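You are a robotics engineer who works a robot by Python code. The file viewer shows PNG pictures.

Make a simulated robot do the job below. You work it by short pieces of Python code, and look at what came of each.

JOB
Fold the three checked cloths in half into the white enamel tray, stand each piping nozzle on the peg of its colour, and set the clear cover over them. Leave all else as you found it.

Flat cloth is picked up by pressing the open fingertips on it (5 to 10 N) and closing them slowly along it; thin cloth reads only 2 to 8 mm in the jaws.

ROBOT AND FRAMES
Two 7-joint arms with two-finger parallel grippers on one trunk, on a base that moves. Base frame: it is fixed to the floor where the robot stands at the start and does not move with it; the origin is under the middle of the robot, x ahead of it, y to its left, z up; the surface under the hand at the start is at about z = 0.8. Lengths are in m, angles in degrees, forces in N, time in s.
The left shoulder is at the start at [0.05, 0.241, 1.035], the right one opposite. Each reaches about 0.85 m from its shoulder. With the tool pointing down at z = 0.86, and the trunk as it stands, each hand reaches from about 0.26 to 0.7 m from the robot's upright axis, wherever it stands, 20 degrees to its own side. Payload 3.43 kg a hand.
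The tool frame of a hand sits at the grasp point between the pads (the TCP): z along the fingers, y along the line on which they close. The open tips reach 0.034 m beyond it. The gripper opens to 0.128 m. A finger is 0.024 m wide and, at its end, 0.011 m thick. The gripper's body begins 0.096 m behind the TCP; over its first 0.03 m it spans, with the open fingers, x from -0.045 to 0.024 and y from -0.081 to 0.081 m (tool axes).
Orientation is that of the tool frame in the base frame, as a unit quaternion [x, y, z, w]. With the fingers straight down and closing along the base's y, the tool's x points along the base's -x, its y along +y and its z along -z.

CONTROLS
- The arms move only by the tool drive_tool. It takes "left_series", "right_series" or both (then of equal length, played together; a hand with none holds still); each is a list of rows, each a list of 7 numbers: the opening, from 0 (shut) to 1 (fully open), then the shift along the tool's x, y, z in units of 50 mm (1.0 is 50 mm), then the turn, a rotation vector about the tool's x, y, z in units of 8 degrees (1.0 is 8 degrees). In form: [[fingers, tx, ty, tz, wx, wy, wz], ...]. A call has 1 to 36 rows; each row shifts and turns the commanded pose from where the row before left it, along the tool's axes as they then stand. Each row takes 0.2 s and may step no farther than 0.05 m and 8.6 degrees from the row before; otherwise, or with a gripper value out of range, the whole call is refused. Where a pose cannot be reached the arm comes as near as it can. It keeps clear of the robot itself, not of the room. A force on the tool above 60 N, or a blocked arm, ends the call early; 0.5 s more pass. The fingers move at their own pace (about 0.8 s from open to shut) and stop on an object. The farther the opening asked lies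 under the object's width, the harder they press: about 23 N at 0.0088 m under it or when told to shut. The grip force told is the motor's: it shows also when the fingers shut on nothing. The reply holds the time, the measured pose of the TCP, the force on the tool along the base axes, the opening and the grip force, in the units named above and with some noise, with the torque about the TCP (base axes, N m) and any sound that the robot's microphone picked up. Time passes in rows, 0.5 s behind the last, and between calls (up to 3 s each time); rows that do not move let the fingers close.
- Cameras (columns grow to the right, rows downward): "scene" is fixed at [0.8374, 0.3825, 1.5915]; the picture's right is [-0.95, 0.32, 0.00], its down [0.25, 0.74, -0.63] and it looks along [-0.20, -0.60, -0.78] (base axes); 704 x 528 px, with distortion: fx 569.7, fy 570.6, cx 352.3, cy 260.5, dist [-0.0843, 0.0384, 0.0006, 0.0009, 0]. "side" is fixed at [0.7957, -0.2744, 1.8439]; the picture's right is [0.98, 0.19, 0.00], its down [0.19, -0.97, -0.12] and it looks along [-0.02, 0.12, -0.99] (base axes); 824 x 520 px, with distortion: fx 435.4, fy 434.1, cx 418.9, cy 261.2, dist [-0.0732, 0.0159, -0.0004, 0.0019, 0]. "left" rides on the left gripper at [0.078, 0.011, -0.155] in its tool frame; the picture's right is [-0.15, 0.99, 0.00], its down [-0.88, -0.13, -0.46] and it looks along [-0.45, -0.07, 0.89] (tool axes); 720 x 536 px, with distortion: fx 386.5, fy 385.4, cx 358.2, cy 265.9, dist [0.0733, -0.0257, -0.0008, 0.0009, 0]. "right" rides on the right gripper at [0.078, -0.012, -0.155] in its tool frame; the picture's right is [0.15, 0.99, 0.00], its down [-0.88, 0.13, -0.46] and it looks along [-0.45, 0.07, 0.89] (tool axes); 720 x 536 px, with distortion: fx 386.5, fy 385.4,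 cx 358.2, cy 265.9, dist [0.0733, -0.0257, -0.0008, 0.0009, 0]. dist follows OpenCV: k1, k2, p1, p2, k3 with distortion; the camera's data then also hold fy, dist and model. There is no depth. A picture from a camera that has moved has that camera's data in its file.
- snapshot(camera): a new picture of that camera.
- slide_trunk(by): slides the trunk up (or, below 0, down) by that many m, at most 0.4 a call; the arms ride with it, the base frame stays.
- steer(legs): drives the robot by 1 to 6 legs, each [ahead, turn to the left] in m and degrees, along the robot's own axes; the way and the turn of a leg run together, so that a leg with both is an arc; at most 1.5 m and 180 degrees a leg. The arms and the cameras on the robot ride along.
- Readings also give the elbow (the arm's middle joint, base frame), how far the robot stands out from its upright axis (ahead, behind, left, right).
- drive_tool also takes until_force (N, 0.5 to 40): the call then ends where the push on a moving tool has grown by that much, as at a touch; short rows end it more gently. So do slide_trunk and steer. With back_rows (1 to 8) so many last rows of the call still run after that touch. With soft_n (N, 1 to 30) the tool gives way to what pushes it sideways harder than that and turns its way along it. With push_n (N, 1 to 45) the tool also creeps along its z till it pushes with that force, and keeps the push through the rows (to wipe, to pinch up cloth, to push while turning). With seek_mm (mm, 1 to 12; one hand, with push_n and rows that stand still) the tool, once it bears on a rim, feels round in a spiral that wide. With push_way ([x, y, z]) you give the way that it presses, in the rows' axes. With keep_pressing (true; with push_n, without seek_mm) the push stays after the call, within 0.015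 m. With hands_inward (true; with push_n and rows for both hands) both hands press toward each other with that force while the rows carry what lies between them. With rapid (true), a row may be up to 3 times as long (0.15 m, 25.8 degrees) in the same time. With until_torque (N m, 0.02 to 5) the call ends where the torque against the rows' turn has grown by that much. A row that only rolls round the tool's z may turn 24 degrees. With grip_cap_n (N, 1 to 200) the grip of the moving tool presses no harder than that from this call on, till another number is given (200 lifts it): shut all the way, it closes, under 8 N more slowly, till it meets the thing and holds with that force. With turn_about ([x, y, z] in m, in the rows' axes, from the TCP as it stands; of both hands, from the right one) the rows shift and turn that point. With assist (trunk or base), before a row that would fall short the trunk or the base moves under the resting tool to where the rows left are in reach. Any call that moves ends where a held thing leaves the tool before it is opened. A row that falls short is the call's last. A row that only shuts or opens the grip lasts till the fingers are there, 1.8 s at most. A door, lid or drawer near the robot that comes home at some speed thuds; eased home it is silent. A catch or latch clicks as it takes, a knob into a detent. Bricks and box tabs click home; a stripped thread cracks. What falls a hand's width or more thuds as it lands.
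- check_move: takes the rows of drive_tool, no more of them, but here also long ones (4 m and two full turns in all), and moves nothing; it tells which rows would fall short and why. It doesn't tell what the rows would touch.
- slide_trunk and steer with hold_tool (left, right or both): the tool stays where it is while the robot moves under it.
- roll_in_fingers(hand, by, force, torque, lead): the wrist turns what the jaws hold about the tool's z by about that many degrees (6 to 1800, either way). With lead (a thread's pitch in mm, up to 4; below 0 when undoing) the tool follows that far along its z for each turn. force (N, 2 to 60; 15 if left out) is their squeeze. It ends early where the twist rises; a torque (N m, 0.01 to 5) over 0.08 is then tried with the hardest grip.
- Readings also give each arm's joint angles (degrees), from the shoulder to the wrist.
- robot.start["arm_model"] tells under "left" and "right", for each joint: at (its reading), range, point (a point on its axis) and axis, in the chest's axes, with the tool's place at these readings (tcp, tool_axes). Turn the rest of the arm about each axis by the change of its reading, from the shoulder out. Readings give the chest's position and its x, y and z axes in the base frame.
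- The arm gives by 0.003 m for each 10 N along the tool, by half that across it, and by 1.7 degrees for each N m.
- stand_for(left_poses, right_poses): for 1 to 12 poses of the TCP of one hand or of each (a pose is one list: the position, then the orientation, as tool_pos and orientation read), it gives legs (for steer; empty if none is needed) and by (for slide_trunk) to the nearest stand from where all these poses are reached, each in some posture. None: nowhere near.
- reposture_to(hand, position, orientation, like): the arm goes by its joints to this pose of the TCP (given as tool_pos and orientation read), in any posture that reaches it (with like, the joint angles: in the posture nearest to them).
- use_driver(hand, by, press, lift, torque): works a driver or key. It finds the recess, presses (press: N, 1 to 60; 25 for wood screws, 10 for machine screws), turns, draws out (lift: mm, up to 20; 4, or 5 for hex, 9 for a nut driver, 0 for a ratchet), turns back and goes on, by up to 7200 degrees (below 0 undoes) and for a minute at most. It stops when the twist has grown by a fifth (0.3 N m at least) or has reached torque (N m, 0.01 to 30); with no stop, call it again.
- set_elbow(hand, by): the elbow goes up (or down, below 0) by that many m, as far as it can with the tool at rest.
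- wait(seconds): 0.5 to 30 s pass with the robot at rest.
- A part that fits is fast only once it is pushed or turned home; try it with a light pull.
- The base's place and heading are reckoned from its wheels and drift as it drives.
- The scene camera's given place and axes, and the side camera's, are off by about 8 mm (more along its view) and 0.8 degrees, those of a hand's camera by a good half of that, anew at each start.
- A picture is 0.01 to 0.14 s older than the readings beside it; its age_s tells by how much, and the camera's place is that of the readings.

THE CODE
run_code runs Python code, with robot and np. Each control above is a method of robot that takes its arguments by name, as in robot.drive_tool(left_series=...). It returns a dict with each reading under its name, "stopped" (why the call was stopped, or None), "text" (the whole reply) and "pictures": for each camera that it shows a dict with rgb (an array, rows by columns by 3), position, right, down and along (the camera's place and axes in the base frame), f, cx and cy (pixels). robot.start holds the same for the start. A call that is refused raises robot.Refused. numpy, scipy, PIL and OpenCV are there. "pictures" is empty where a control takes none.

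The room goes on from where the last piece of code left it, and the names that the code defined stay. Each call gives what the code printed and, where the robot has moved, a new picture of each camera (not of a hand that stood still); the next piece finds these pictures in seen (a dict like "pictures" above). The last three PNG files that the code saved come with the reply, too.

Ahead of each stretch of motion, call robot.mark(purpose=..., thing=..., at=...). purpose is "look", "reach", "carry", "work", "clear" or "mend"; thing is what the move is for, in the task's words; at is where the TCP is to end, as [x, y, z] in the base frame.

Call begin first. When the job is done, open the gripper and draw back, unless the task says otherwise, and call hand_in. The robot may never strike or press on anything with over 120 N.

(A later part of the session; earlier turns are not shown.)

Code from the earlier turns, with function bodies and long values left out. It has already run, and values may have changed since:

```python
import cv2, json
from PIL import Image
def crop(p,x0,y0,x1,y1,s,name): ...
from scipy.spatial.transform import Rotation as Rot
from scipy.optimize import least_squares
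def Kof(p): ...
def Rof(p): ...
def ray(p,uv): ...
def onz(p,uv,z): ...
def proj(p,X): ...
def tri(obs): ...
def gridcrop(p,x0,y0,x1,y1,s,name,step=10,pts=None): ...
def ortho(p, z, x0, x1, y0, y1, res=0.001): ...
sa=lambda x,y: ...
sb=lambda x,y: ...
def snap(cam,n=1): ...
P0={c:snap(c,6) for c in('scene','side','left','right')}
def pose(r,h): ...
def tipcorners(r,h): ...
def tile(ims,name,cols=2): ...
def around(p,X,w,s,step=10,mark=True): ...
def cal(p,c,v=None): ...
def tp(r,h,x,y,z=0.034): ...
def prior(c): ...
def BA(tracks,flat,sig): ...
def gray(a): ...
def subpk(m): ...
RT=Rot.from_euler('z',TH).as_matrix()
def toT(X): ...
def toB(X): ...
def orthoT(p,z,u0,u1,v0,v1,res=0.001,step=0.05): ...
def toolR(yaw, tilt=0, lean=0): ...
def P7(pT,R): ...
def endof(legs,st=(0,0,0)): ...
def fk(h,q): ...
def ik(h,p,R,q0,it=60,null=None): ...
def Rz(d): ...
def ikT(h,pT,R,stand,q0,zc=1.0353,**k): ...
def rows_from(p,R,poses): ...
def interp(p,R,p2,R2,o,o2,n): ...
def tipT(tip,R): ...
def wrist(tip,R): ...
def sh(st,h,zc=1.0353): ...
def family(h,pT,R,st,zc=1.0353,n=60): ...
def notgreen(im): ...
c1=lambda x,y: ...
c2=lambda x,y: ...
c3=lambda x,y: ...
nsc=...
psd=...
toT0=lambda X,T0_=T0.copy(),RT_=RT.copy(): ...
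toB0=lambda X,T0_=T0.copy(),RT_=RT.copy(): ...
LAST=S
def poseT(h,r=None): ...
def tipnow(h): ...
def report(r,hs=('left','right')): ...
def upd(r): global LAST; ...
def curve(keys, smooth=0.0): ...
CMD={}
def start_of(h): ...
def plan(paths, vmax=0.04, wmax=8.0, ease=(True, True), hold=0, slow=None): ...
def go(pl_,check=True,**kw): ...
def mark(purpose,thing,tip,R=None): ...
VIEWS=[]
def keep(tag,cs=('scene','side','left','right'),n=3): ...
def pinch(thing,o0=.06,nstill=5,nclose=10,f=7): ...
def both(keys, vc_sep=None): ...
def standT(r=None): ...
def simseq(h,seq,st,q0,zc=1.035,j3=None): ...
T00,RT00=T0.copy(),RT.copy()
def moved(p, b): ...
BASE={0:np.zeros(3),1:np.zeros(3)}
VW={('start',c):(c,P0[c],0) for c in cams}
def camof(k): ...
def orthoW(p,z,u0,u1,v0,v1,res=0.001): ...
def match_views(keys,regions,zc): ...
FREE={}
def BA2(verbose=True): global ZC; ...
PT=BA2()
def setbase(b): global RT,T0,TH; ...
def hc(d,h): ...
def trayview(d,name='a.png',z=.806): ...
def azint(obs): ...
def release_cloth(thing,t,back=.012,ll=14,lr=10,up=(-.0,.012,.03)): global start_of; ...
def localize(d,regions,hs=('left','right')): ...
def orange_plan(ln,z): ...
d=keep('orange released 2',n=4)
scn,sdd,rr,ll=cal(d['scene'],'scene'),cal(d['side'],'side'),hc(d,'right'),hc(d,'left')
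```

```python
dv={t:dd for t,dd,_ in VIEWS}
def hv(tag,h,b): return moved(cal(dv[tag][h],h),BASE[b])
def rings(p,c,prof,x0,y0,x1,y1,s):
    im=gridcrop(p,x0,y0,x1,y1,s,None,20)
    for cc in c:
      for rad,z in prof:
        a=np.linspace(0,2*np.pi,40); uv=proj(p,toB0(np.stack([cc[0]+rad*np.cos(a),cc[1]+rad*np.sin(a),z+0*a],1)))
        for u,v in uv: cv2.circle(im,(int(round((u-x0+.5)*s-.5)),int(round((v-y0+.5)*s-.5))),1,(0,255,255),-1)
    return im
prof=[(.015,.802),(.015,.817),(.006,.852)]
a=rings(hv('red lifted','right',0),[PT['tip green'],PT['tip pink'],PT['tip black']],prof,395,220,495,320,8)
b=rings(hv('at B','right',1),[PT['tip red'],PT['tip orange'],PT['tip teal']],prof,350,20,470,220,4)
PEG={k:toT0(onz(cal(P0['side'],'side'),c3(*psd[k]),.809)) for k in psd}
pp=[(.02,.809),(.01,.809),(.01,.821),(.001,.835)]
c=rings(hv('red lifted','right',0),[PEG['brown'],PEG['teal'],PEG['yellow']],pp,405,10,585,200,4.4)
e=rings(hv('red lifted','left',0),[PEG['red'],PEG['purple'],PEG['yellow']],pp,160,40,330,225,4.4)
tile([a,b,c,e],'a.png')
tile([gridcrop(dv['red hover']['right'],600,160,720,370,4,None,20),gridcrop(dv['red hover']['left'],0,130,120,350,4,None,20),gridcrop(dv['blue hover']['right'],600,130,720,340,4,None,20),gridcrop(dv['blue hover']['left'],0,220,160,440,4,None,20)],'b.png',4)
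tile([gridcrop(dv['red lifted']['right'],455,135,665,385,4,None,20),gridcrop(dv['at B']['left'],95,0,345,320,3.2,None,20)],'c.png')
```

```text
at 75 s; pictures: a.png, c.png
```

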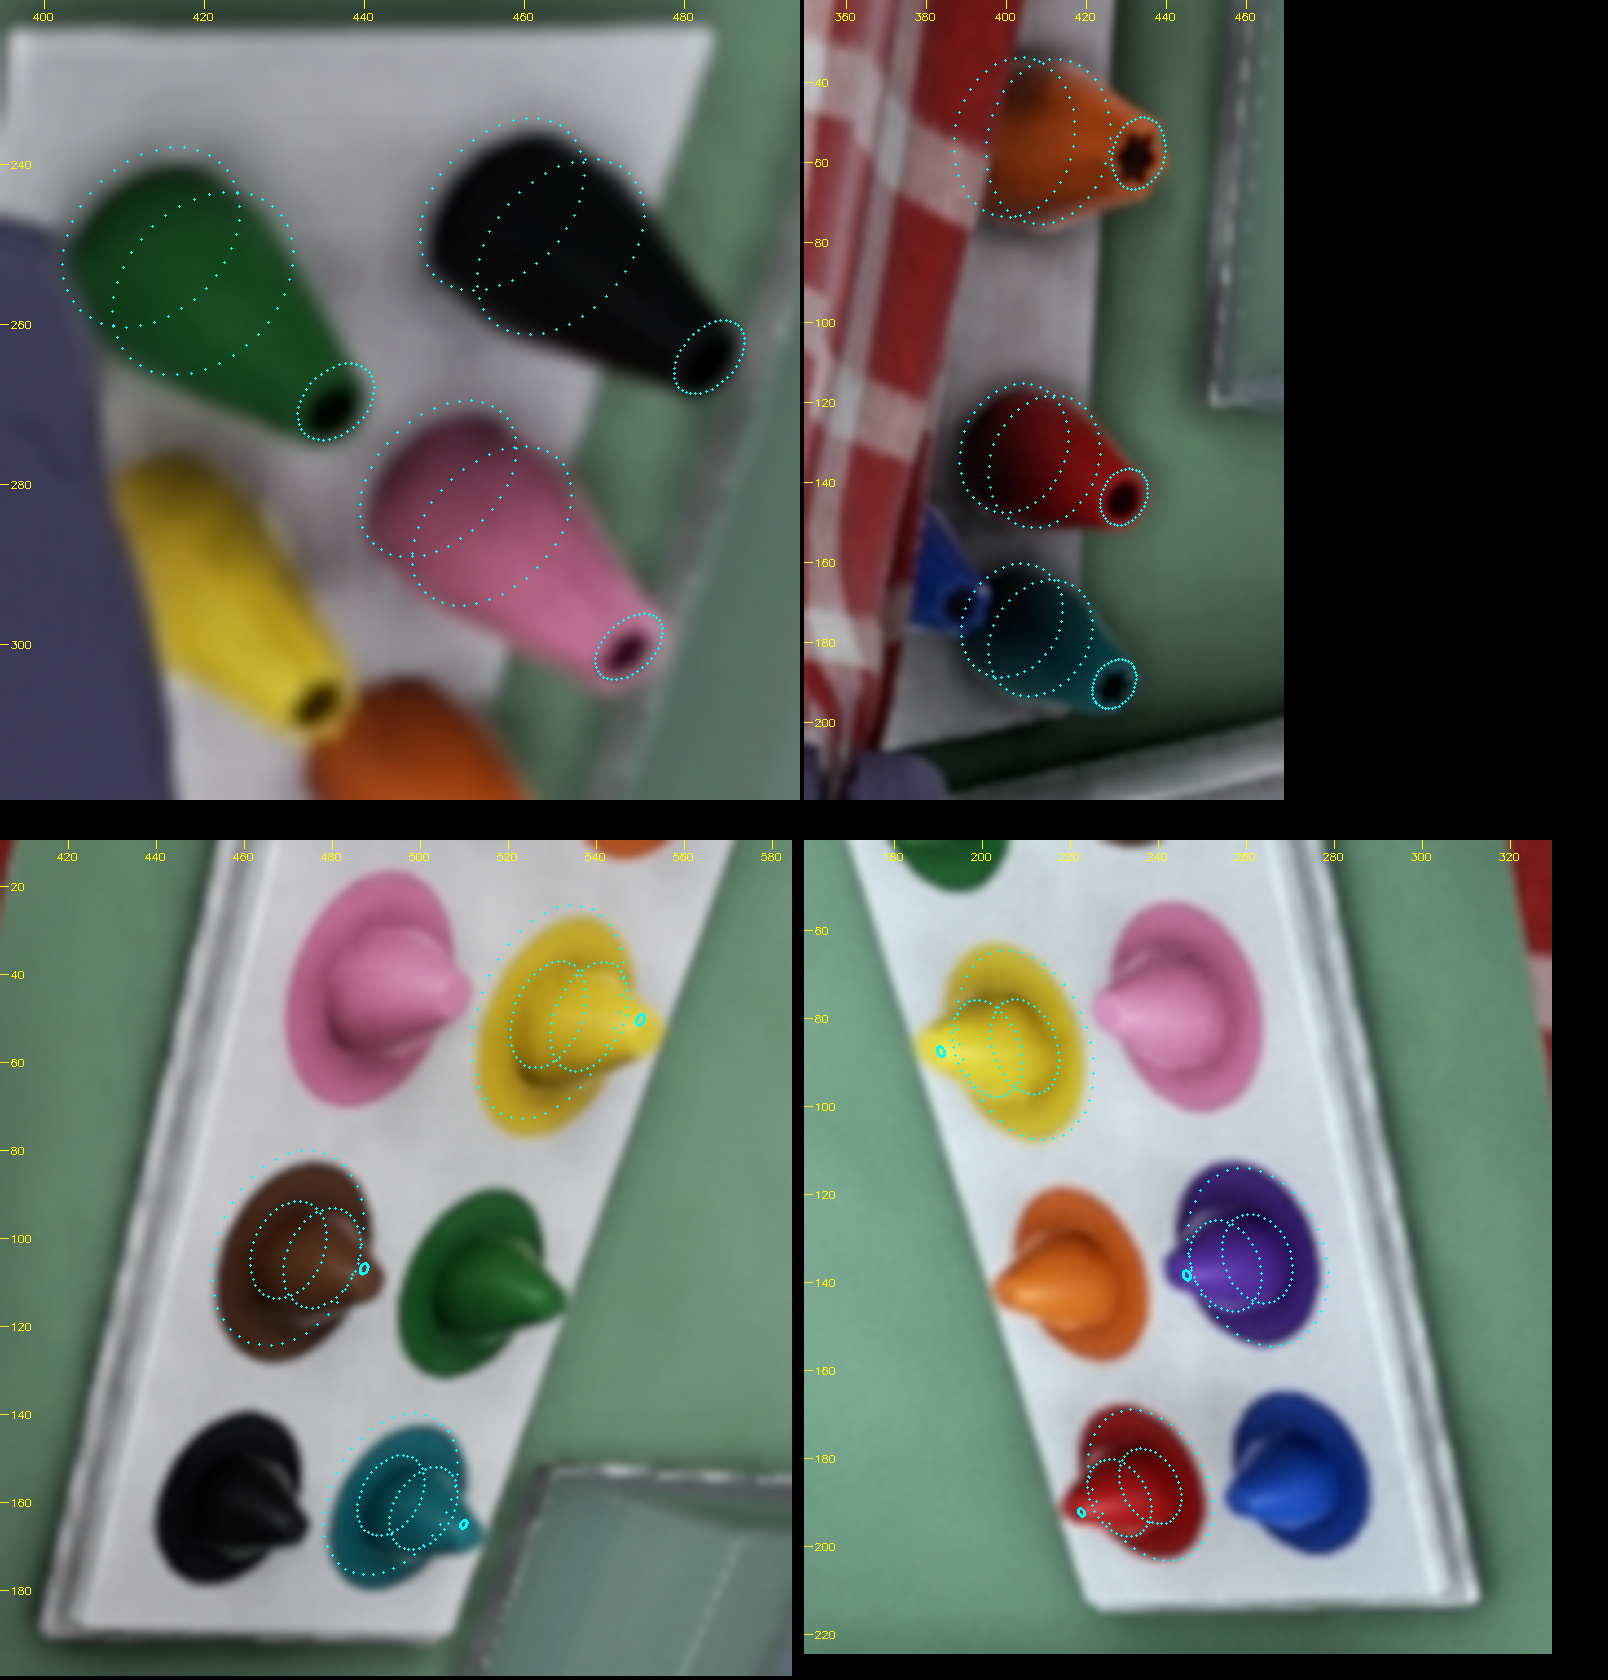

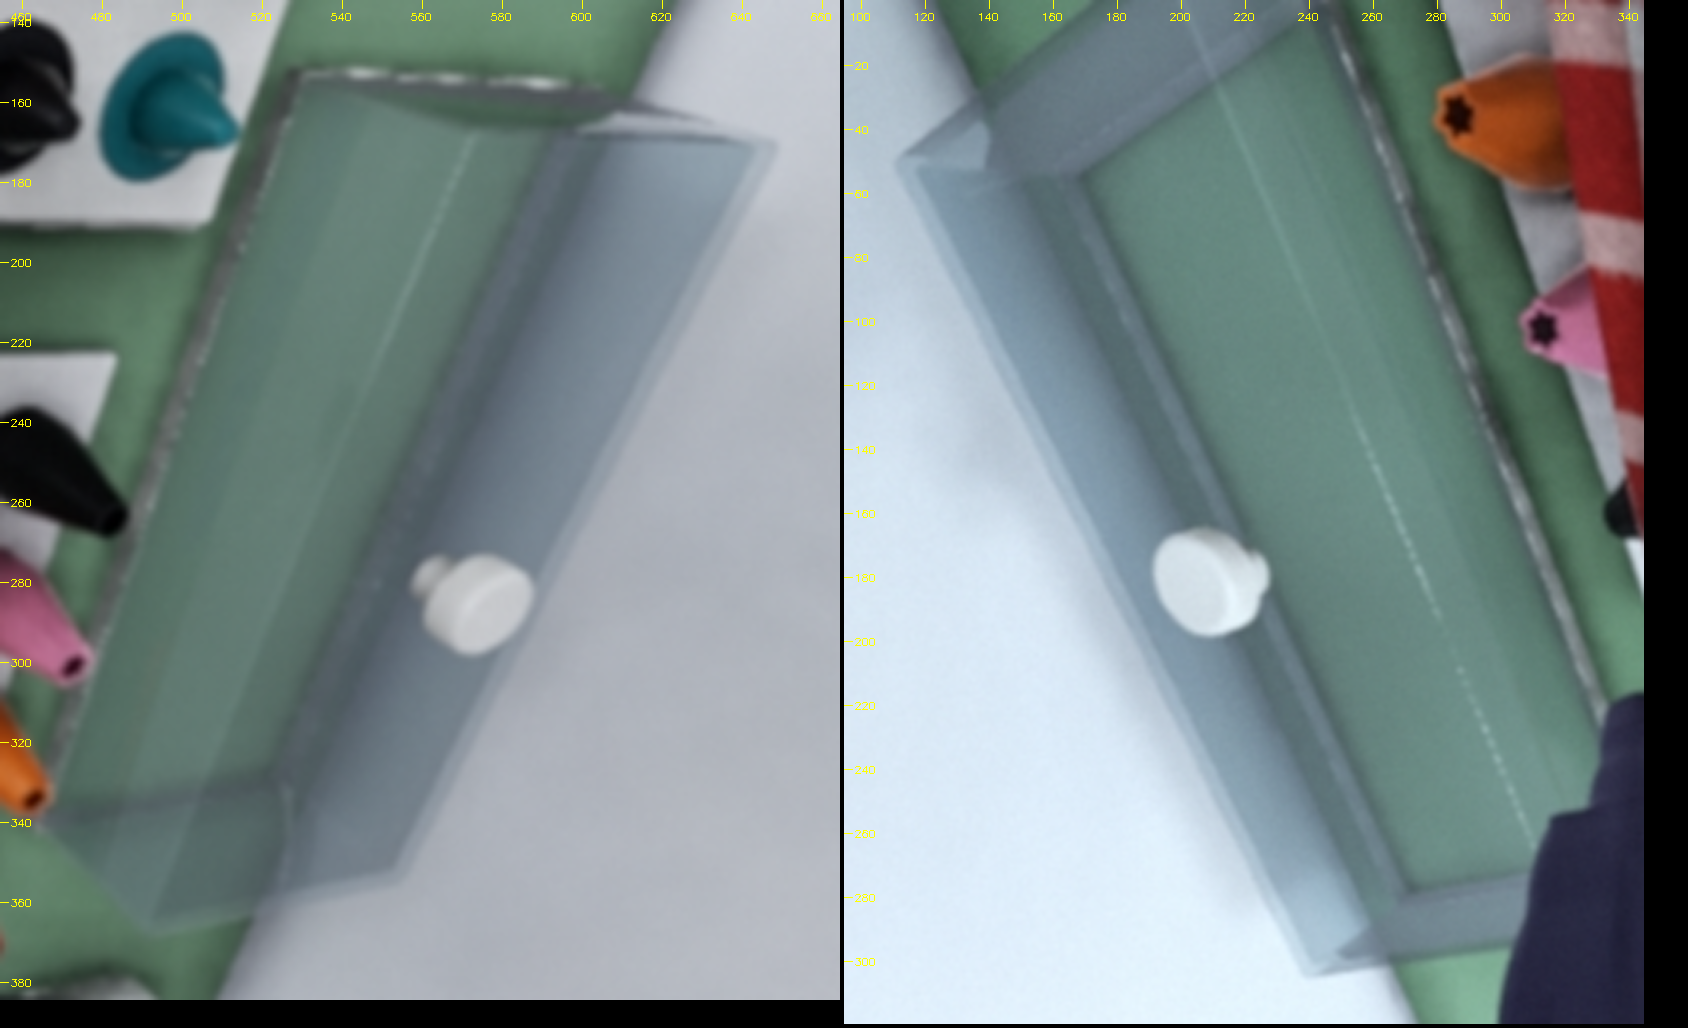

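```python
from scipy.ndimage import map_coordinates
def sample(im,uv): return np.stack([map_coordinates(im[...,c].astype(np.float32),[uv[:,1],uv[:,0]],order=1,mode='nearest') for c in range(3)],1)
def fitcircle(p,c,z,r,w=.004,n=72,score=None,fixr=False,minfrac=.45):
    c=np.array(c[:2],float); H,W=p['rgb'].shape[:2]
    for it in range(2):
        a=np.linspace(0,2*np.pi,n,endpoint=False); t=np.linspace(-w,w,41); pts=[]
        for aa in a:
            Pn=np.stack([c[0]+(r+t)*np.cos(aa),c[1]+(r+t)*np.sin(aa),z+0*t],1); uv=proj(p,toB0(Pn))
            if uv.min()<1 or uv[:,0].max()>W-2 or uv[:,1].max()>H-2: continue
            s=sample(p['rgb'],uv); f=s.min(1) if score is None else score(s)
            lo,hi=f[:5].mean(),f[-5:].mean()
            if hi-lo<25 or s[-5:].mean(0).max()-s[-5:].mean(0).min()>30: continue
            k=np.where(f>(lo+hi)/2)[0][0]
            if k==0: continue
            tt=t[k-1]+(t[k]-t[k-1])*((lo+hi)/2-f[k-1])/(f[k]-f[k-1]); pts.append(c+(r+tt)*np.array([np.cos(aa),np.sin(aa)]))
        if len(pts)<n*minfrac: return None
        pts=np.array(pts); s=least_squares(lambda x:np.r_[np.linalg.norm(pts-x[:2],axis=1)-x[2],(x[2]-r)*(30 if fixr else 1)],np.r_[c,r],loss='cauchy',f_scale=.0003); c=s.x[:2]
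    return c,s.x[2],len(pts),np.median(np.abs(s.fun))
VW[('red released','left')]=('left',dv['red released']['left'],1)
for k in psd:
    FREE['peg '+k]=[]
    for key in[('start','side'),('start','scene'),('red lifted','left'),('red lifted','right'),('at B','left')]:
        p=camof(key); f=fitcircle(p,PEG[k]+[0,-.0005,0],.812,.02,minfrac=.6)
        if f and f[3]<.0004:
            FREE['peg '+k].append((key,proj(p,toB0([*f[0],.812])))); print(k,key,f[0],round(f[1],4),f[2])
    if len(FREE['peg '+k])<2: del FREE['peg '+k]
del VW[('red released','left')]
for k,key,uv in[('green',('red lifted','right'),(435.7,270.6)),('pink',('red lifted','right'),(472.7,300.8)),('yellow',('red lifted','right'),(434,307.4)),('orange',('at B','right'),(432.4,58.8)),('red',('at B','right'),(429.1,144.2)),('teal',('at B','right'),(426.7,191)),('orange',('at B','left'),(286.6,35.8)),('pink',('at B','left'),(313,102.4))]:
    FREE['tip '+k].append((key,uv))
B2,B3=BASE.pop(2),BASE.pop(3); b1=BASE[1].copy()
PT=BA2()
BASE[2]=B2+BASE[1]-b1; BASE[3]=BASE[2].copy()
for k,v in PT.items(): print(k,v)
```

```text
blue ('start', 'side') [0.3551 0.9145] 0.0203 72
blue ('red lifted', 'left') [0.3557 0.915 ] 0.0204 66
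red ('start', 'side') [0.4071 0.9147] 0.0203 72
red ('red lifted', 'left') [0.4074 0.915 ] 0.0202 66
purple ('start', 'side') [0.3552 0.8627] 0.0204 72
purple ('red lifted', 'left') [0.3559 0.8631] 0.0204 67
orange ('start', 'side') [0.4072 0.8626] 0.0203 72
orange ('red lifted', 'left') [0.4076 0.8631] 0.0203 65
pink ('start', 'side') [0.3555 0.8106] 0.0206 72
pink ('start', 'scene') [0.3554 0.8099] 0.0208 72
pink ('red lifted', 'left') [0.356  0.8112] 0.0205 68
pink ('red lifted', 'right') [0.3559 0.8092] 0.0207 67
pink ('at B', 'left') [0.3558 0.8115] 0.0204 61
yellow ('start', 'side') [0.4075 0.8107] 0.0203 72
yellow ('start', 'scene') [0.4074 0.8101] 0.0208 46
yellow ('red lifted', 'left') [0.4078 0.8113] 0.0203 65
yellow ('red lifted', 'right') [0.4081 0.8093] 0.0205 65
brown ('start', 'side') [0.3556 0.7584] 0.0203 72
brown ('start', 'scene') [0.3554 0.7579] 0.0208 72
brown ('red lifted', 'right') [0.3561 0.7571] 0.0205 69
brown ('at B', 'left') [0.3559 0.7596] 0.0203 72
green ('start', 'side') [0.4075 0.7587] 0.0204 72
green ('start', 'scene') [0.4074 0.758 ] 0.0209 72
green ('red lifted', 'left') [0.4079 0.7594] 0.0205 53
green ('red lifted', 'right') [0.4082 0.7572] 0.0205 67
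black ('start', 'side') [0.3555 0.7064] 0.0203 72
black ('start', 'scene') [0.3555 0.7059] 0.0208 72
black ('red lifted', 'right') [0.3563 0.705 ] 0.0204 69
black ('at B', 'left') [0.3561 0.7076] 0.0204 72
teal ('start', 'side') [0.4074 0.7066] 0.0203 72
teal ('start', 'scene') [0.4075 0.7061] 0.0208 72
teal ('red lifted', 'right') [0.4084 0.7051] 0.0204 66
scene [ 6.9559 -4.8095 -0.443 ] [-0.4156  0.3113  0.5993]
side [0.2843 3.4409 9.5937] [0.0186 0.5464 0.2976]
left [-0.1445  1.1949 -4.3921] [ 0.1548 -0.3471 -0.0864]
right [1.8754 3.6227 4.9149] [-0.1616 -0.1925 -0.3791]
base 1 [-2.4581  2.6057] 0.16335699624921846
z 0.8001164400317002 rms 0.1557515228174017
('start', 'left') [ 0.   0.1 -0.4] [-0.06 -0.01 -0.02]
('start', 'right') [ 0.2  0.1 -0.2] [-0.05  0.01 -0.03]
('red hover', 'left') [-0.  -0.8 -0.6] [ 0.11 -0.01 -0.02]
('red hover', 'right') [ 0.5 -0.4 -0.1] [ 0.06  0.04 -0.02]
('red lifted', 'left') [-0.  -0.2 -0.1] [ 0.05 -0.02  0.01]
('red lifted', 'right') [ 0.1 -0.3 -0.2] [0.06 0.02 0.  ]
('at B', 'left') [-0.  -0.4 -0.2] [ 0.07 -0.   -0.02]
('at B', 'right') [ 0.2 -0.2 -0.4] [0.05 0.02 0.02]
tip teal [0.4109 0.3871 0.8518]
tip blue [0.3704 0.4137 0.8522]
tip brown [0.3293 0.4118 0.8528]
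tip red [0.4101 0.4306 0.8519]
tip purple [0.3487 0.4695 0.8525]
tip orange [0.4078 0.496  0.8519]
tip yellow [0.3495 0.5444 0.8516]
tip pink [0.4051 0.5474 0.8519]
tip green [0.337  0.5948 0.8519]
tip black [0.401  0.5979 0.8516]
knob [0.5256 0.5772 0.8863]
tray nl [0.3472 0.3389 0.8312]
tray fl [0.549  0.3396 0.8292]
peg blue [0.3551 0.914  0.8131]
peg red [0.407  0.914  0.8128]
peg purple [0.3552 0.8622 0.813 ]
peg orange [0.4072 0.8622 0.8127]
peg pink [0.3556 0.8102 0.8125]
peg yellow [0.4075 0.8103 0.8127]
peg brown [0.3556 0.7581 0.8127]
peg green [0.4075 0.7584 0.8128]
peg black [0.3556 0.7062 0.8129]
peg teal [0.4076 0.7064 0.8129]
at 75 s; pictures: none, as the robot has not moved
```

```python
setbase(BASE[3])
NZ={k:PT['tip '+k][:2].copy() for k in nsc}
names=[['black','brown','pink','purple','blue'],['teal','green','yellow','orange','red']]
PEG={k:np.array([.3555+.052*i,.7063+.052*j]) for i in(0,1) for j,k in enumerate(names[i])}
for nme,obs in{'mat nr':[(cal(P0['scene'],'scene'),c1(563,42)),(cal(P0['side'],'side'),c2(58,1141))],'mat nl':[(cal(P0['scene'],'scene'),c1(1037,966)),(cal(P0['side'],'side'),c2(162,37)),(hv('red lifted','right',0),(396,223.3))],'mat fl':[(cal(P0['scene'],'scene'),c1(471,1212)),(cal(P0['side'],'side'),c2(672,80)),(hv('red lifted','right',0),(483.5,223.3))]}.items():
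    X,e=tri(obs); print(nme,toT0(X),e)
def R2(yaw,tilt): return Rz(yaw)@Rot.from_euler('y',-tilt,degrees=True).as_matrix()@np.diag([1.,-1,-1])
def fingerpts(o):
    out=[]
    for z in np.arange(.034,-.05,-.003):
        th=.011 if z>.0105 else .019
        for x in np.linspace(-.012,.012,7):
            for y in np.linspace(0,th,4): out+=[[x,o/2+y,z-.034],[x,-o/2-y,z-.034]]
    return np.array(out)
def nzdist(Pn,c,zb):
    rr=np.linalg.norm(Pn[:,:2]-c,axis=1); h=Pn[:,2]-zb; rad=np.interp(h,[0,.015,.05],[.015,.015,.0068])
    return np.where(h<=.05,rr-rad,np.hypot(np.maximum(rr-.0068,0),h-.05)).min()
def clear(c,zb,yaw,tilt,o,others):
    Pn=fingerpts(o)@R2(yaw,tilt).T+np.r_[c,zb+.008]; dmin=min([nzdist(Pn,q,zb) for q in others]+[.03])
    m=(Pn[:,0]>.343)&(Pn[:,2]<.833)
    if m.any(): dmin=min(dmin,Pn[m,1].min()-.344)
    m=(Pn[:,1]>.43)&(Pn[:,1]<.73)&(Pn[:,2]<.868)
    if m.any(): dmin=min(dmin,.463-Pn[m,0].max())
    return dmin
st=standT(); print(st,sh(st,'left'))
order=['brown','blue','red','teal','purple','orange','yellow','pink','green','black']
yaws=[-60,-45,-30,-15,0,15,30,45]; TILT=20
print(yaws)
for i,k in enumerate(order):
    rem=[NZ[q] for q in order[i+1:]]; pla=[PEG[q] for q in order[:i]]
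    print('%-7s'%k,'pick',[int(round(1000*clear(NZ[k],.802,y,TILT,.042,rem))) for y in yaws],'reach',[int(1000*np.linalg.norm(wrist([*NZ[k],.88],R2(y,TILT))-sh(st,'left'))) for y in yaws])
    print('        peg ',[int(round(1000*clear(PEG[k],.813,y,TILT,.040,pla))) for y in yaws],'reach',[int(1000*np.linalg.norm(wrist([*PEG[k],.88],R2(y,TILT))-sh(st,'left'))) for y in yaws])
```

```text
mat nr [0.3047 0.3605 0.803 ] [array([ 0.1, -0. ]), array([0.1, 0. ])]
mat nl [0.3066 0.6293 0.802 ] [array([0.5, 0.3]), array([-0.1,  0.4]), array([0.8, 0. ])]
mat fl [0.4311 0.6284 0.8026] [array([-0.1, -0.4]), array([-0.1,  0.2]), array([ 0.4, -0.8])]
[ -0.2622   0.5428 -17.6919] [-0.1413  0.7574  1.0353]
[-60, -45, -30, -15, 0, 15, 30, 45]
brown   pick [-6, 2, 8, 10, 12, 14, 10, 4] reach [510, 502, 501, 508, 521, 540, 561, 585]
        peg  [30, 30, 30, 30, 30, 30, 30, 30] reach [468, 447, 430, 420, 416, 419, 430, 447]
blue    pick [-7, -6, 0, 4, 4, 6, 0, 0] reach [544, 535, 533, 538, 551, 568, 589, 613]
        peg  [30, 30, 30, 30, 30, 30, 30, 30] reach [518, 495, 473, 456, 444, 439, 442, 451]
red     pick [12, 5, -3, -5, -7, -9, -10, -4] reach [570, 560, 557, 561, 572, 588, 609, 632]
        peg  [-4, 2, 10, 15, 24, 15, 10, 2] reach [564, 541, 520, 503, 492, 488, 491, 501]
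teal    pick [17, 13, 10, 7, 3, -1, -2, 0] reach [591, 582, 581, 586, 598, 616, 637, 660]
        peg  [20, 26, 30, 27, 20, 18, 20, 24] reach [512, 493, 479, 470, 469, 475, 488, 506]
purple  pick [14, 16, 18, 20, 24, 26, 27, 30] reach [499, 489, 486, 489, 500, 517, 537, 561]
        peg  [10, 2, -4, -1, 2, 4, 5, 11] reach [496, 474, 454, 438, 429, 427, 432, 444]
orange  pick [11, 3, -4, -3, 1, 3, 3, 9] reach [543, 531, 525, 526, 535, 550, 569, 592]
        peg  [-4, 2, -4, -1, 2, 4, 5, 2] reach [544, 521, 502, 487, 478, 476, 482, 494]
yellow  pick [8, 9, 2, -4, -1, 1, 3, 5] reach [474, 460, 454, 454, 462, 476, 495, 517]
        peg  [10, 2, -4, -1, 2, 4, 5, 11] reach [529, 507, 489, 476, 469, 470, 479, 493]
pink    pick [10, 4, -5, -4, -1, 1, 2, 8] reach [526, 511, 504, 503, 509, 522, 541, 562]
        peg  [5, 2, -4, -1, 2, -1, -4, 2] reach [479, 458, 439, 426, 419, 420, 428, 442]
green   pick [16, 20, 28, 30, 30, 30, 30, 23] reach [450, 435, 426, 424, 430, 442, 460, 481]
        peg  [-4, 2, -4, -1, 2, -1, -4, 2] reach [518, 497, 481, 470, 466, 470, 481, 497]
black   pick [26, 30, 30, 30, 30, 30, 30, 30] reach [512, 496, 486, 483, 487, 498, 515, 536]
        peg  [5, 2, -4, -1, 2, 4, 5, 11] reach [462, 442, 428, 420, 419, 425, 439, 457]
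at 75 s; pictures: none, as the robot has not moved
```

```python
tag,dd,rd=[v for v in VIEWS if v[0]=='orange released 2'][0]
p=cal(dd['left'],'left'); pt,Rt=pose(rd,'left'); print(rd['left_opening'])
def toolpt(uv,x=.012):
    o,dr=ray(p,uv); o=Rt.T@(o-pt); dr=Rt.T@dr; return o+dr*(x-o[0])/dr[0]
prof_=[[.012,s*(rd['left_opening']/2+th),z] for s in(-1,1) for z in np.arange(.034,-.06,-.006) for th in(0,.011,.019)]
gridcrop(p,215,195,495,390,4.5,'a.png',20,pts=proj(p,np.array(prof_)@Rt.T+pt))
```

```text
0.0304
at 75 s; pictures: a.png
```

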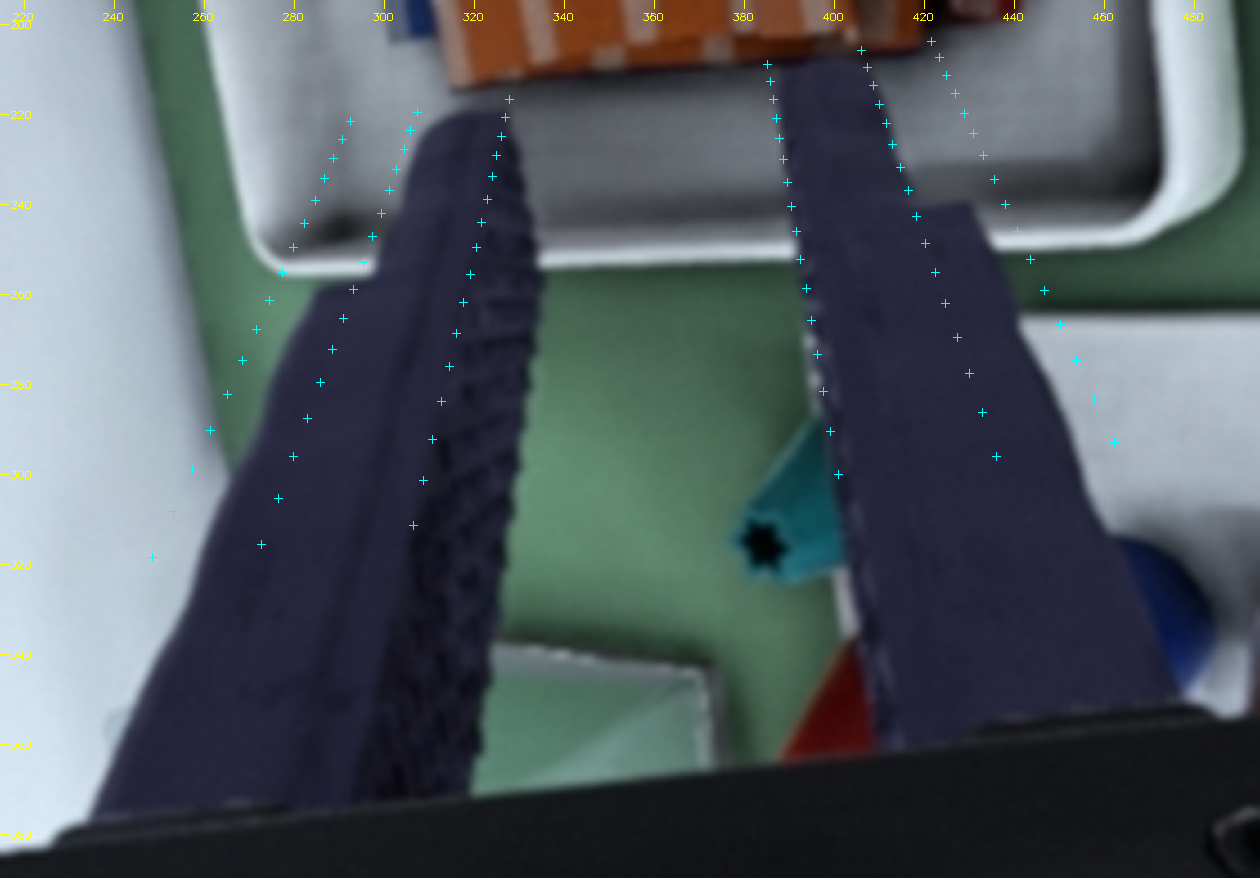

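```python
def fingerpts(o):
    out=[]
    for z in np.arange(.034,-.04,-.003):
        th=.011 if z>-.004 else .017
        for x in np.linspace(-.012,.012,7):
            for y in (0,th/2,th): out+=[[x,o/2+y,z-.034],[x,-o/2-y,z-.034]]
    return np.array(out)
FP={o:fingerpts(o) for o in(.040,.042)}; fingerpts_=fingerpts; fingerpts=lambda o:FP[o] if o in FP else fingerpts_(o)
TL=dict(brown=10,blue=13,red=17,teal=21,purple=10,orange=12,yellow=10,pink=10,green=10,black=10)
yaws=list(range(-60,50,5)); shl=sh(st,'left'); ks=list(NZ)
CP={};CG={};OKP={};OKG={}
for k in ks:
    for y in yaws:
        OKP[k,y]=np.linalg.norm(wrist([*NZ[k],.88],R2(y,TL[k]))-shl)<.592; OKG[k,y]=np.linalg.norm(wrist([*PEG[k],.88],R2(y,TL[k]))-shl)<.585
        CP[k,y]={q:clear(NZ[k],.8025,y,TL[k],.042,[NZ[q]] if q!=k else []) for q in ks}; CG[k,y]={q:clear(PEG[k],.813,y,TL[k],.040,[PEG[q]] if q!=k else []) for q in ks}
def azim(p): return np.degrees(np.arctan2(p[1]-shl[1],p[0]-shl[0]))
def evalorder(order,show=False):
    tot=0;out=[]
    for i,k in enumerate(order):
        bp=max(((min(.009,min(CP[k,y][q] for q in order[i:]))-1.5e-5*abs(y-azim(NZ[k])),y) for y in yaws if OKP[k,y]),default=(-1,0))
        bg=max(((min(.009,min(CG[k,y][q] for q in order[:i+1]))-1.5e-5*abs(y-azim(PEG[k])),y) for y in yaws if OKG[k,y]),default=(-1,0))
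        tot+=(.009-bp[0])**2+(.009-bg[0])**2; out.append((k,bp[1],round(bp[0]*1000,1),bg[1],round(bg[0]*1000,1)))
    return (tot+2e-5*abs(NZ[order[0]][1]-.35),out) 
rng=np.random.default_rng(1); best=None
for rep in range(6):
    o=list(rng.permutation(ks)); c=evalorder(o)[0]; imp=True
    while imp:
        imp=False
        for i in range(10):
            for j in range(10):
                if i==j: continue
                o2=o.copy(); o2.insert(j,o2.pop(i)); c2_=evalorder(o2)[0]
                if c2_<c-1e-10: o,c,imp=o2,c2_,True
    if best is None or c<best[0]: best=(c,o)
for l in evalorder(best[1])[1]: print(l)
```

```text
(np.str_('blue'), 0, np.float64(8.5), 20, np.float64(9.0))
(np.str_('pink'), -45, np.float64(8.6), 5, np.float64(9.0))
(np.str_('black'), -15, np.float64(9.0), -5, np.float64(9.0))
(np.str_('brown'), -35, np.float64(9.0), 45, np.float64(8.3))
(np.str_('red'), -55, np.float64(8.6), 15, np.float64(9.0))
(np.str_('orange'), -25, np.float64(9.0), 45, np.float64(8.5))
(np.str_('teal'), -35, np.float64(9.0), -5, np.float64(9.0))
(np.str_('green'), -30, np.float64(8.8), 45, np.float64(8.3))
(np.str_('purple'), -30, np.float64(9.0), 45, np.float64(8.5))
(np.str_('yellow'), -25, np.float64(9.0), 45, np.float64(8.4))
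at 75 s; pictures: none, as the robot has not moved
```

```python
ORDER=[(str(k),yp,yg) for k,yp,_,yg,_ in evalorder(best[1])[1]]
X,e=tri([(hv('red lifted','left',0),(313,261)),(cal(P0['side'],'side'),(417,37))]); print('toolbox corner',toT0(X),e)
X,e=tri([(hv('red lifted','left',0),(164,274)),(cal(P0['side'],'side'),(495,43))]); print('toolbox far corner',toT0(X),e)
pl_=plan({'left':[(.5,[.373,.385,.90],R2(-45,22)@Rot.from_euler('x',-8,degrees=True).as_matrix(),.036),(1,[*NZ['blue'],.870],R2(0,13),.042)],
          'right':[(.5,[.29,.195,.94],toolR(105,24,-8),.04),(1,[.17,.275,.95],toolR(125,10,0),.05)]},vmax=.035)
seq=pl_[2]; e=simseq('right',seq['right'],standT(),LAST['right_joint angles'],j3=-118); print(e[:,10])
e2=simseq('left',seq['left'],standT(),LAST['left_joint angles'],j3=-112); print(e2[-1]); print([np.round(s[1][:,2],2) for s in seq['left']])
print(robot.check_move(**pl_[0])['text'])
```

```text
toolbox corner [0.3234 1.0168 0.828 ] [array([-4.6, 13.6]), array([-2. ,  6.7])]
toolbox far corner [0.5201 1.0128 0.8596] [array([-0.3,  1. ]), array([-0.1,  0.6])]
[0.1102 0.1107 0.1111 0.1115 0.1117 0.112  0.1122 0.1126 0.1129 0.1128 0.1125 0.1122 0.1119 0.1117 0.1117]
[ 109.3564    2.0022 -112.0001   46.9265  -72.7366   81.8827   59.4039    0.        0.        0.1378    0.6603    1.1308    0.3097    0.4136    1.1331]
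[array([ 0.5 , -0.28, -0.82]), array([ 0.43, -0.29, -0.86]), array([ 0.36, -0.29, -0.88]), array([ 0.3 , -0.31, -0.9 ]), array([ 0.25, -0.32, -0.91]), array([ 0.2 , -0.34, -0.92]), array([ 0.17, -0.35, -0.92]), array([ 0.16, -0.36, -0.92]), array([ 0.17, -0.35, -0.92]), array([ 0.18, -0.32, -0.93]), array([ 0.19, -0.27, -0.94]), array([ 0.21, -0.21, -0.96]), array([ 0.22, -0.13, -0.97]), array([ 0.22, -0.05, -0.97]), array([ 0.22, -0.  , -0.97])]
every row is in reach
at 75 s; pictures: scene, side
```

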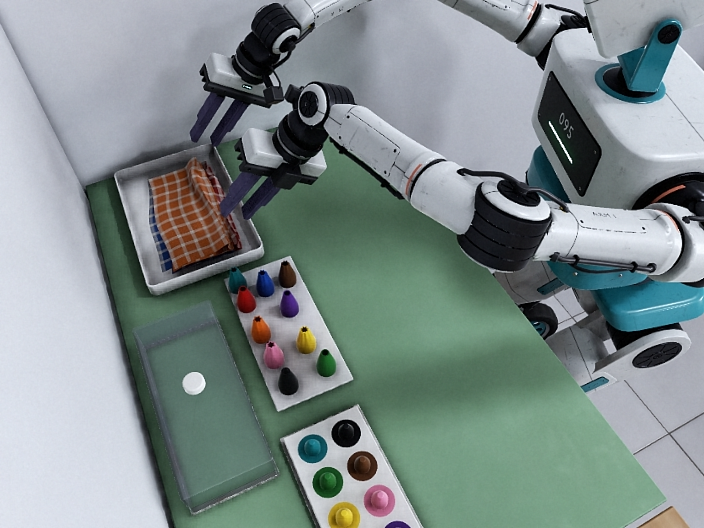

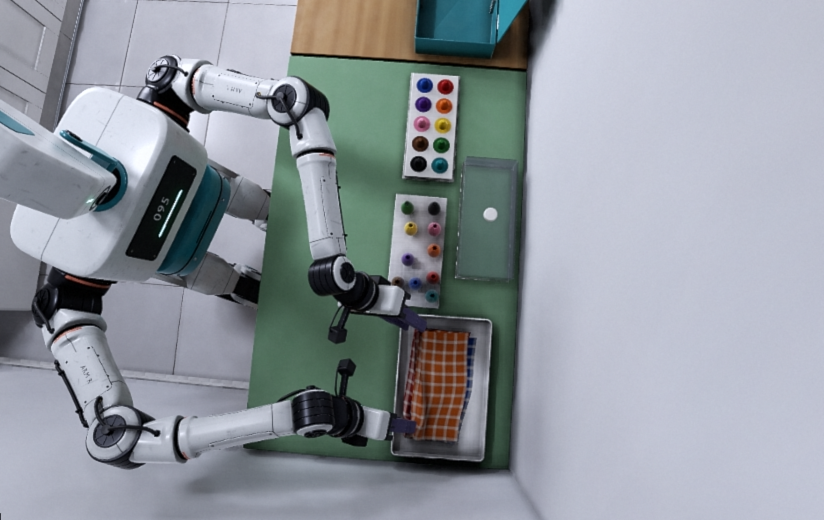

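```python
def slerp(Ra,Rb,t): return Ra@Rot.from_rotvec(Rot.from_matrix(Ra.T@Rb).as_rotvec()*t).as_matrix()
Ra=start_of('left')[1]; Rb=R2(0,13); Rr0=start_of('right')[1]; Rr1=toolR(125,10,0)
pl_=plan({'left':[(.5,[.373,.385,.898],slerp(Ra,Rb,.5),.036),(1,[*NZ['blue'],.870],Rb,.042)],
          'right':[(.5,[.285,.195,.94],slerp(Rr0,Rr1,.5),.04),(1,[.17,.275,.95],Rr1,.05)]},vmax=.035)
e=simseq('right',pl_[2]['right'],standT(),LAST['right_joint angles'],j3=-118)[:,10]; print(e.min())
mark('reach','blue piping nozzle',[*NZ['blue'],.81],Rb)
if e.min()>.095: r=go(pl_)
d=keep('over blue nozzle')
p=hc(d,'left')
im=rings(p,list(NZ.values()),[(.015,.8025),(.006,.852)],200,40,520,360,3.3); Image.fromarray(im).save('a.png')
```

```text
0.10595889574014028
t 78.0 stopped None base [0.1434, -0.1451, -11.9] chest z 1.0366
left tip [0.3698 0.414  0.8695] z [ 0.223  0.002 -0.975] open 0.0424 grip 0.1 F [-0.1, -1.2, -0.6] q [104.5, 3.2, -100.3, 47.2, -84.3, 86.8, 61.1] elbow [0.147 0.665 1.111]
right tip [0.1704 0.2755 0.9501] z [ 0.173 -0.    -0.985] open 0.0487 grip 0.1 F [1.1, -0.2, 0.5] q [127.0, 30.9, -107.5, 93.2, -65.2, 83.9, -84.3] elbow [-0.116  0.095  1.198]
["left joints allow a turn about the tool's z of: [230.0, -110.0]", "right joints allow a turn about the tool's z of: [270.0, -90.0]"]
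at 78 s; pictures: scene, right, left, side, a.png
```

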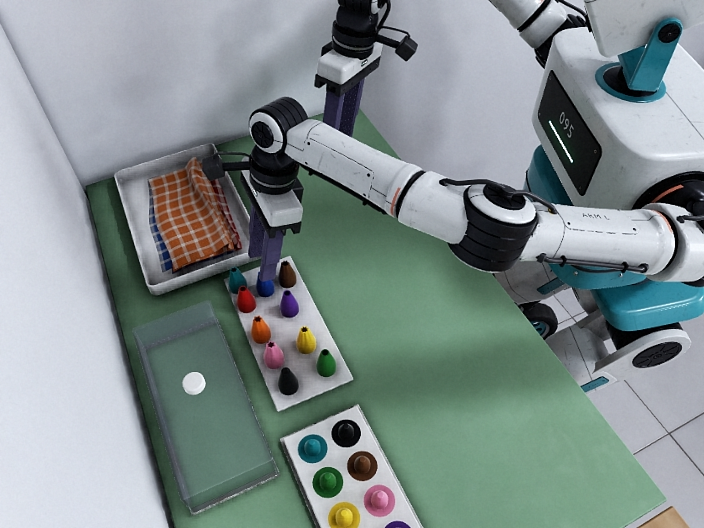

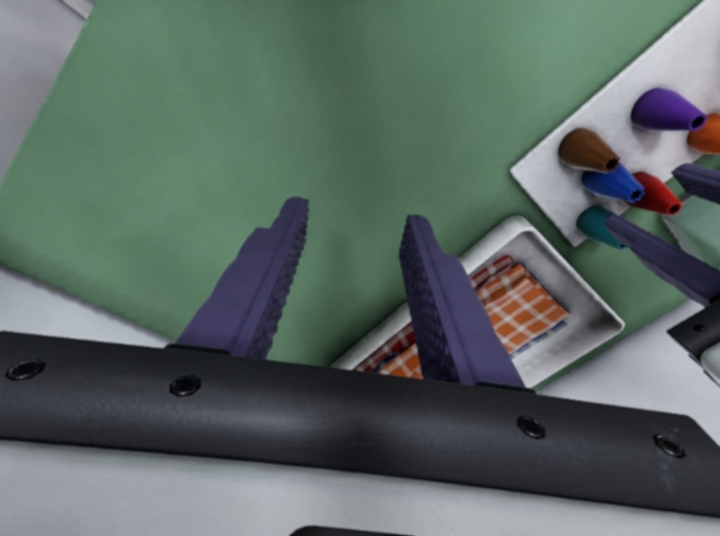

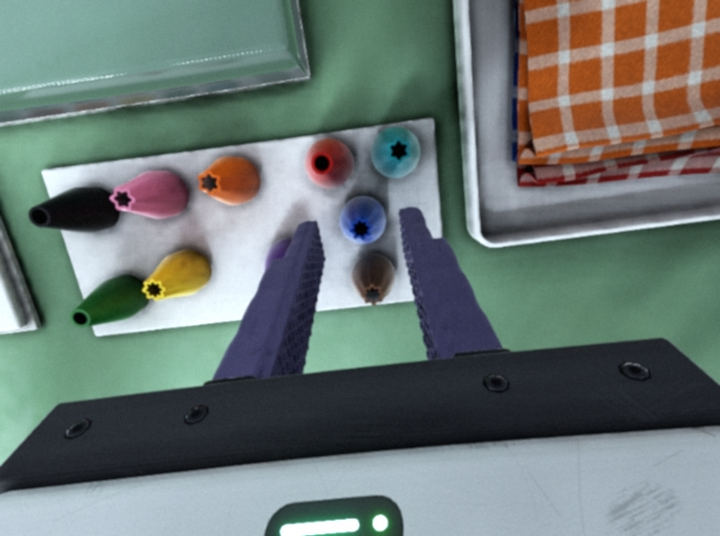

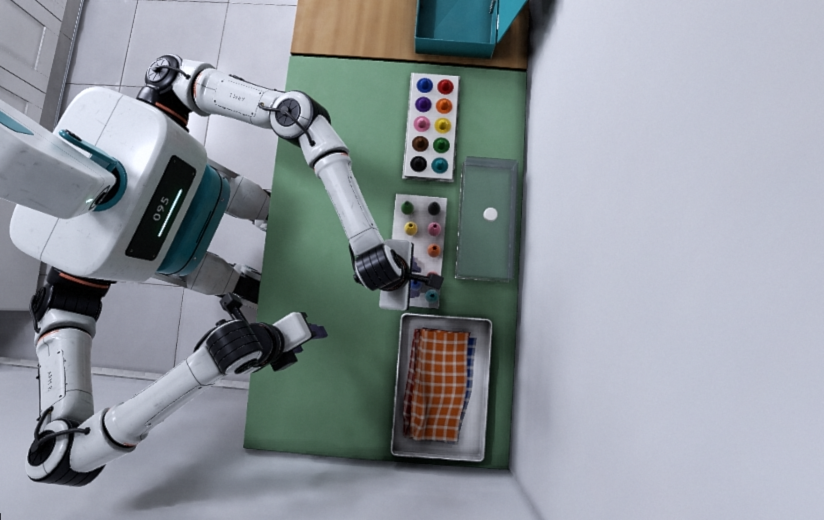

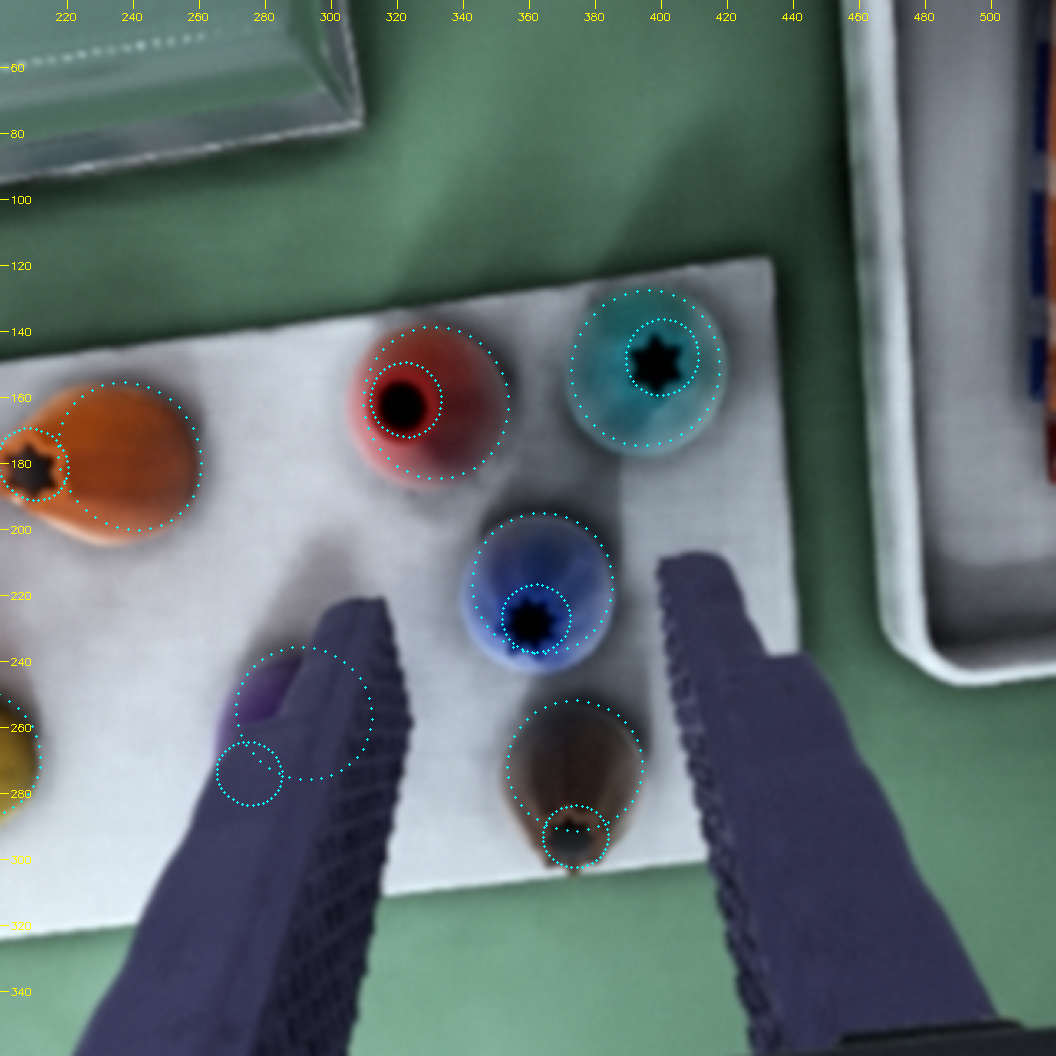

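```python
def hole(p,c,z=.852):
    uv=proj(p,toB0([c[0],c[1],z])); rad=.0058*p['f']/np.linalg.norm(toB0([c[0],c[1],z])-p['position'])
    for it in range(3):
        x0,y0=np.round(uv).astype(int); R_=int(rad+3); 
        if min(x0,y0)<R_ or x0>719-R_ or y0>535-R_: return None
        yy,xx=np.mgrid[y0-R_:y0+R_+1,x0-R_:x0+R_+1]; g=p['rgb'][y0-R_:y0+R_+1,x0-R_:x0+R_+1].astype(float).max(2); m=np.hypot(xx-uv[0],yy-uv[1])<rad
        lo,hi=np.percentile(g[m],5),np.percentile(g[m],85)
        if hi-lo<25: return None
        w=np.clip(((lo+hi)/2-g)/(hi-lo)*4+.5,0,1)*m; uv=np.array([(w*xx).sum(),(w*yy).sum()])/w.sum()
    return toT0(onz(p,uv,z))[:2]
offs={k:hole(p,NZ[k]) for k in('teal','red','blue','orange','pink','yellow','green')}
for k,v in offs.items(): print(k,None if v is None else (v-NZ[k])*1000)
m=np.mean([v-NZ[k] for k,v in offs.items() if v is not None and k in('teal','red','blue','orange')],0); print(m)
BASE[3][:2]-=(RT00@np.r_[m,0])[:2]; keepcmd={h:(toB(CMD[h][0]),RT@CMD[h][1],CMD[h][2]) for h in CMD}
setbase(BASE[3])
for h,(t,R,o) in keepcmd.items(): CMD[h]=(toT(t),RT.T@R,o)
ZM=.8025; ZP=.8128; GZ=.007
def grip_rows(pl_,o,n=2,h='left'):
    rows,ends,seq=pl_; rows[h+'_series']+=[[o/.128,0,0,0,0,0,0]]*n; ends[h]=(ends[h][0],ends[h][1],o); return rows,ends,seq
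k,yp,yg=ORDER[0]; R=R2(yp,TL[k])
pl_=grip_rows(plan({'left':[(.5,[*NZ[k],.84],R,.042),(1,[*NZ[k],ZM+GZ],R,.042)]},vmax=.022,hold=1),.024,1)
r=go(pl_)
```

```text
teal [-0.9946  1.1027]
red [-0.9555  0.831 ]
blue [-0.673   1.0451]
orange [-1.0973  0.5363]
pink [-1.3037  0.2921]
yellow [-0.97   0.467]
green [-0.9176 -0.2771]
[-0.0009  0.0009]
t 79.7 stopped None base [0.1434, -0.1451, -11.9] chest z 1.0366
left tip [0.3699 0.4139 0.8098] z [ 0.223  0.001 -0.975] open 0.0294 grip 10.8 F [0.8, -0.7, -0.2] q [99.5, 4.9, -102.4, 51.5, -87.0, 81.2, 64.4] elbow [0.156 0.672 1.084]
["left joints allow a turn about the tool's z of: [230.0, -110.0]"]
at 80 s; pictures: scene, left, side
```

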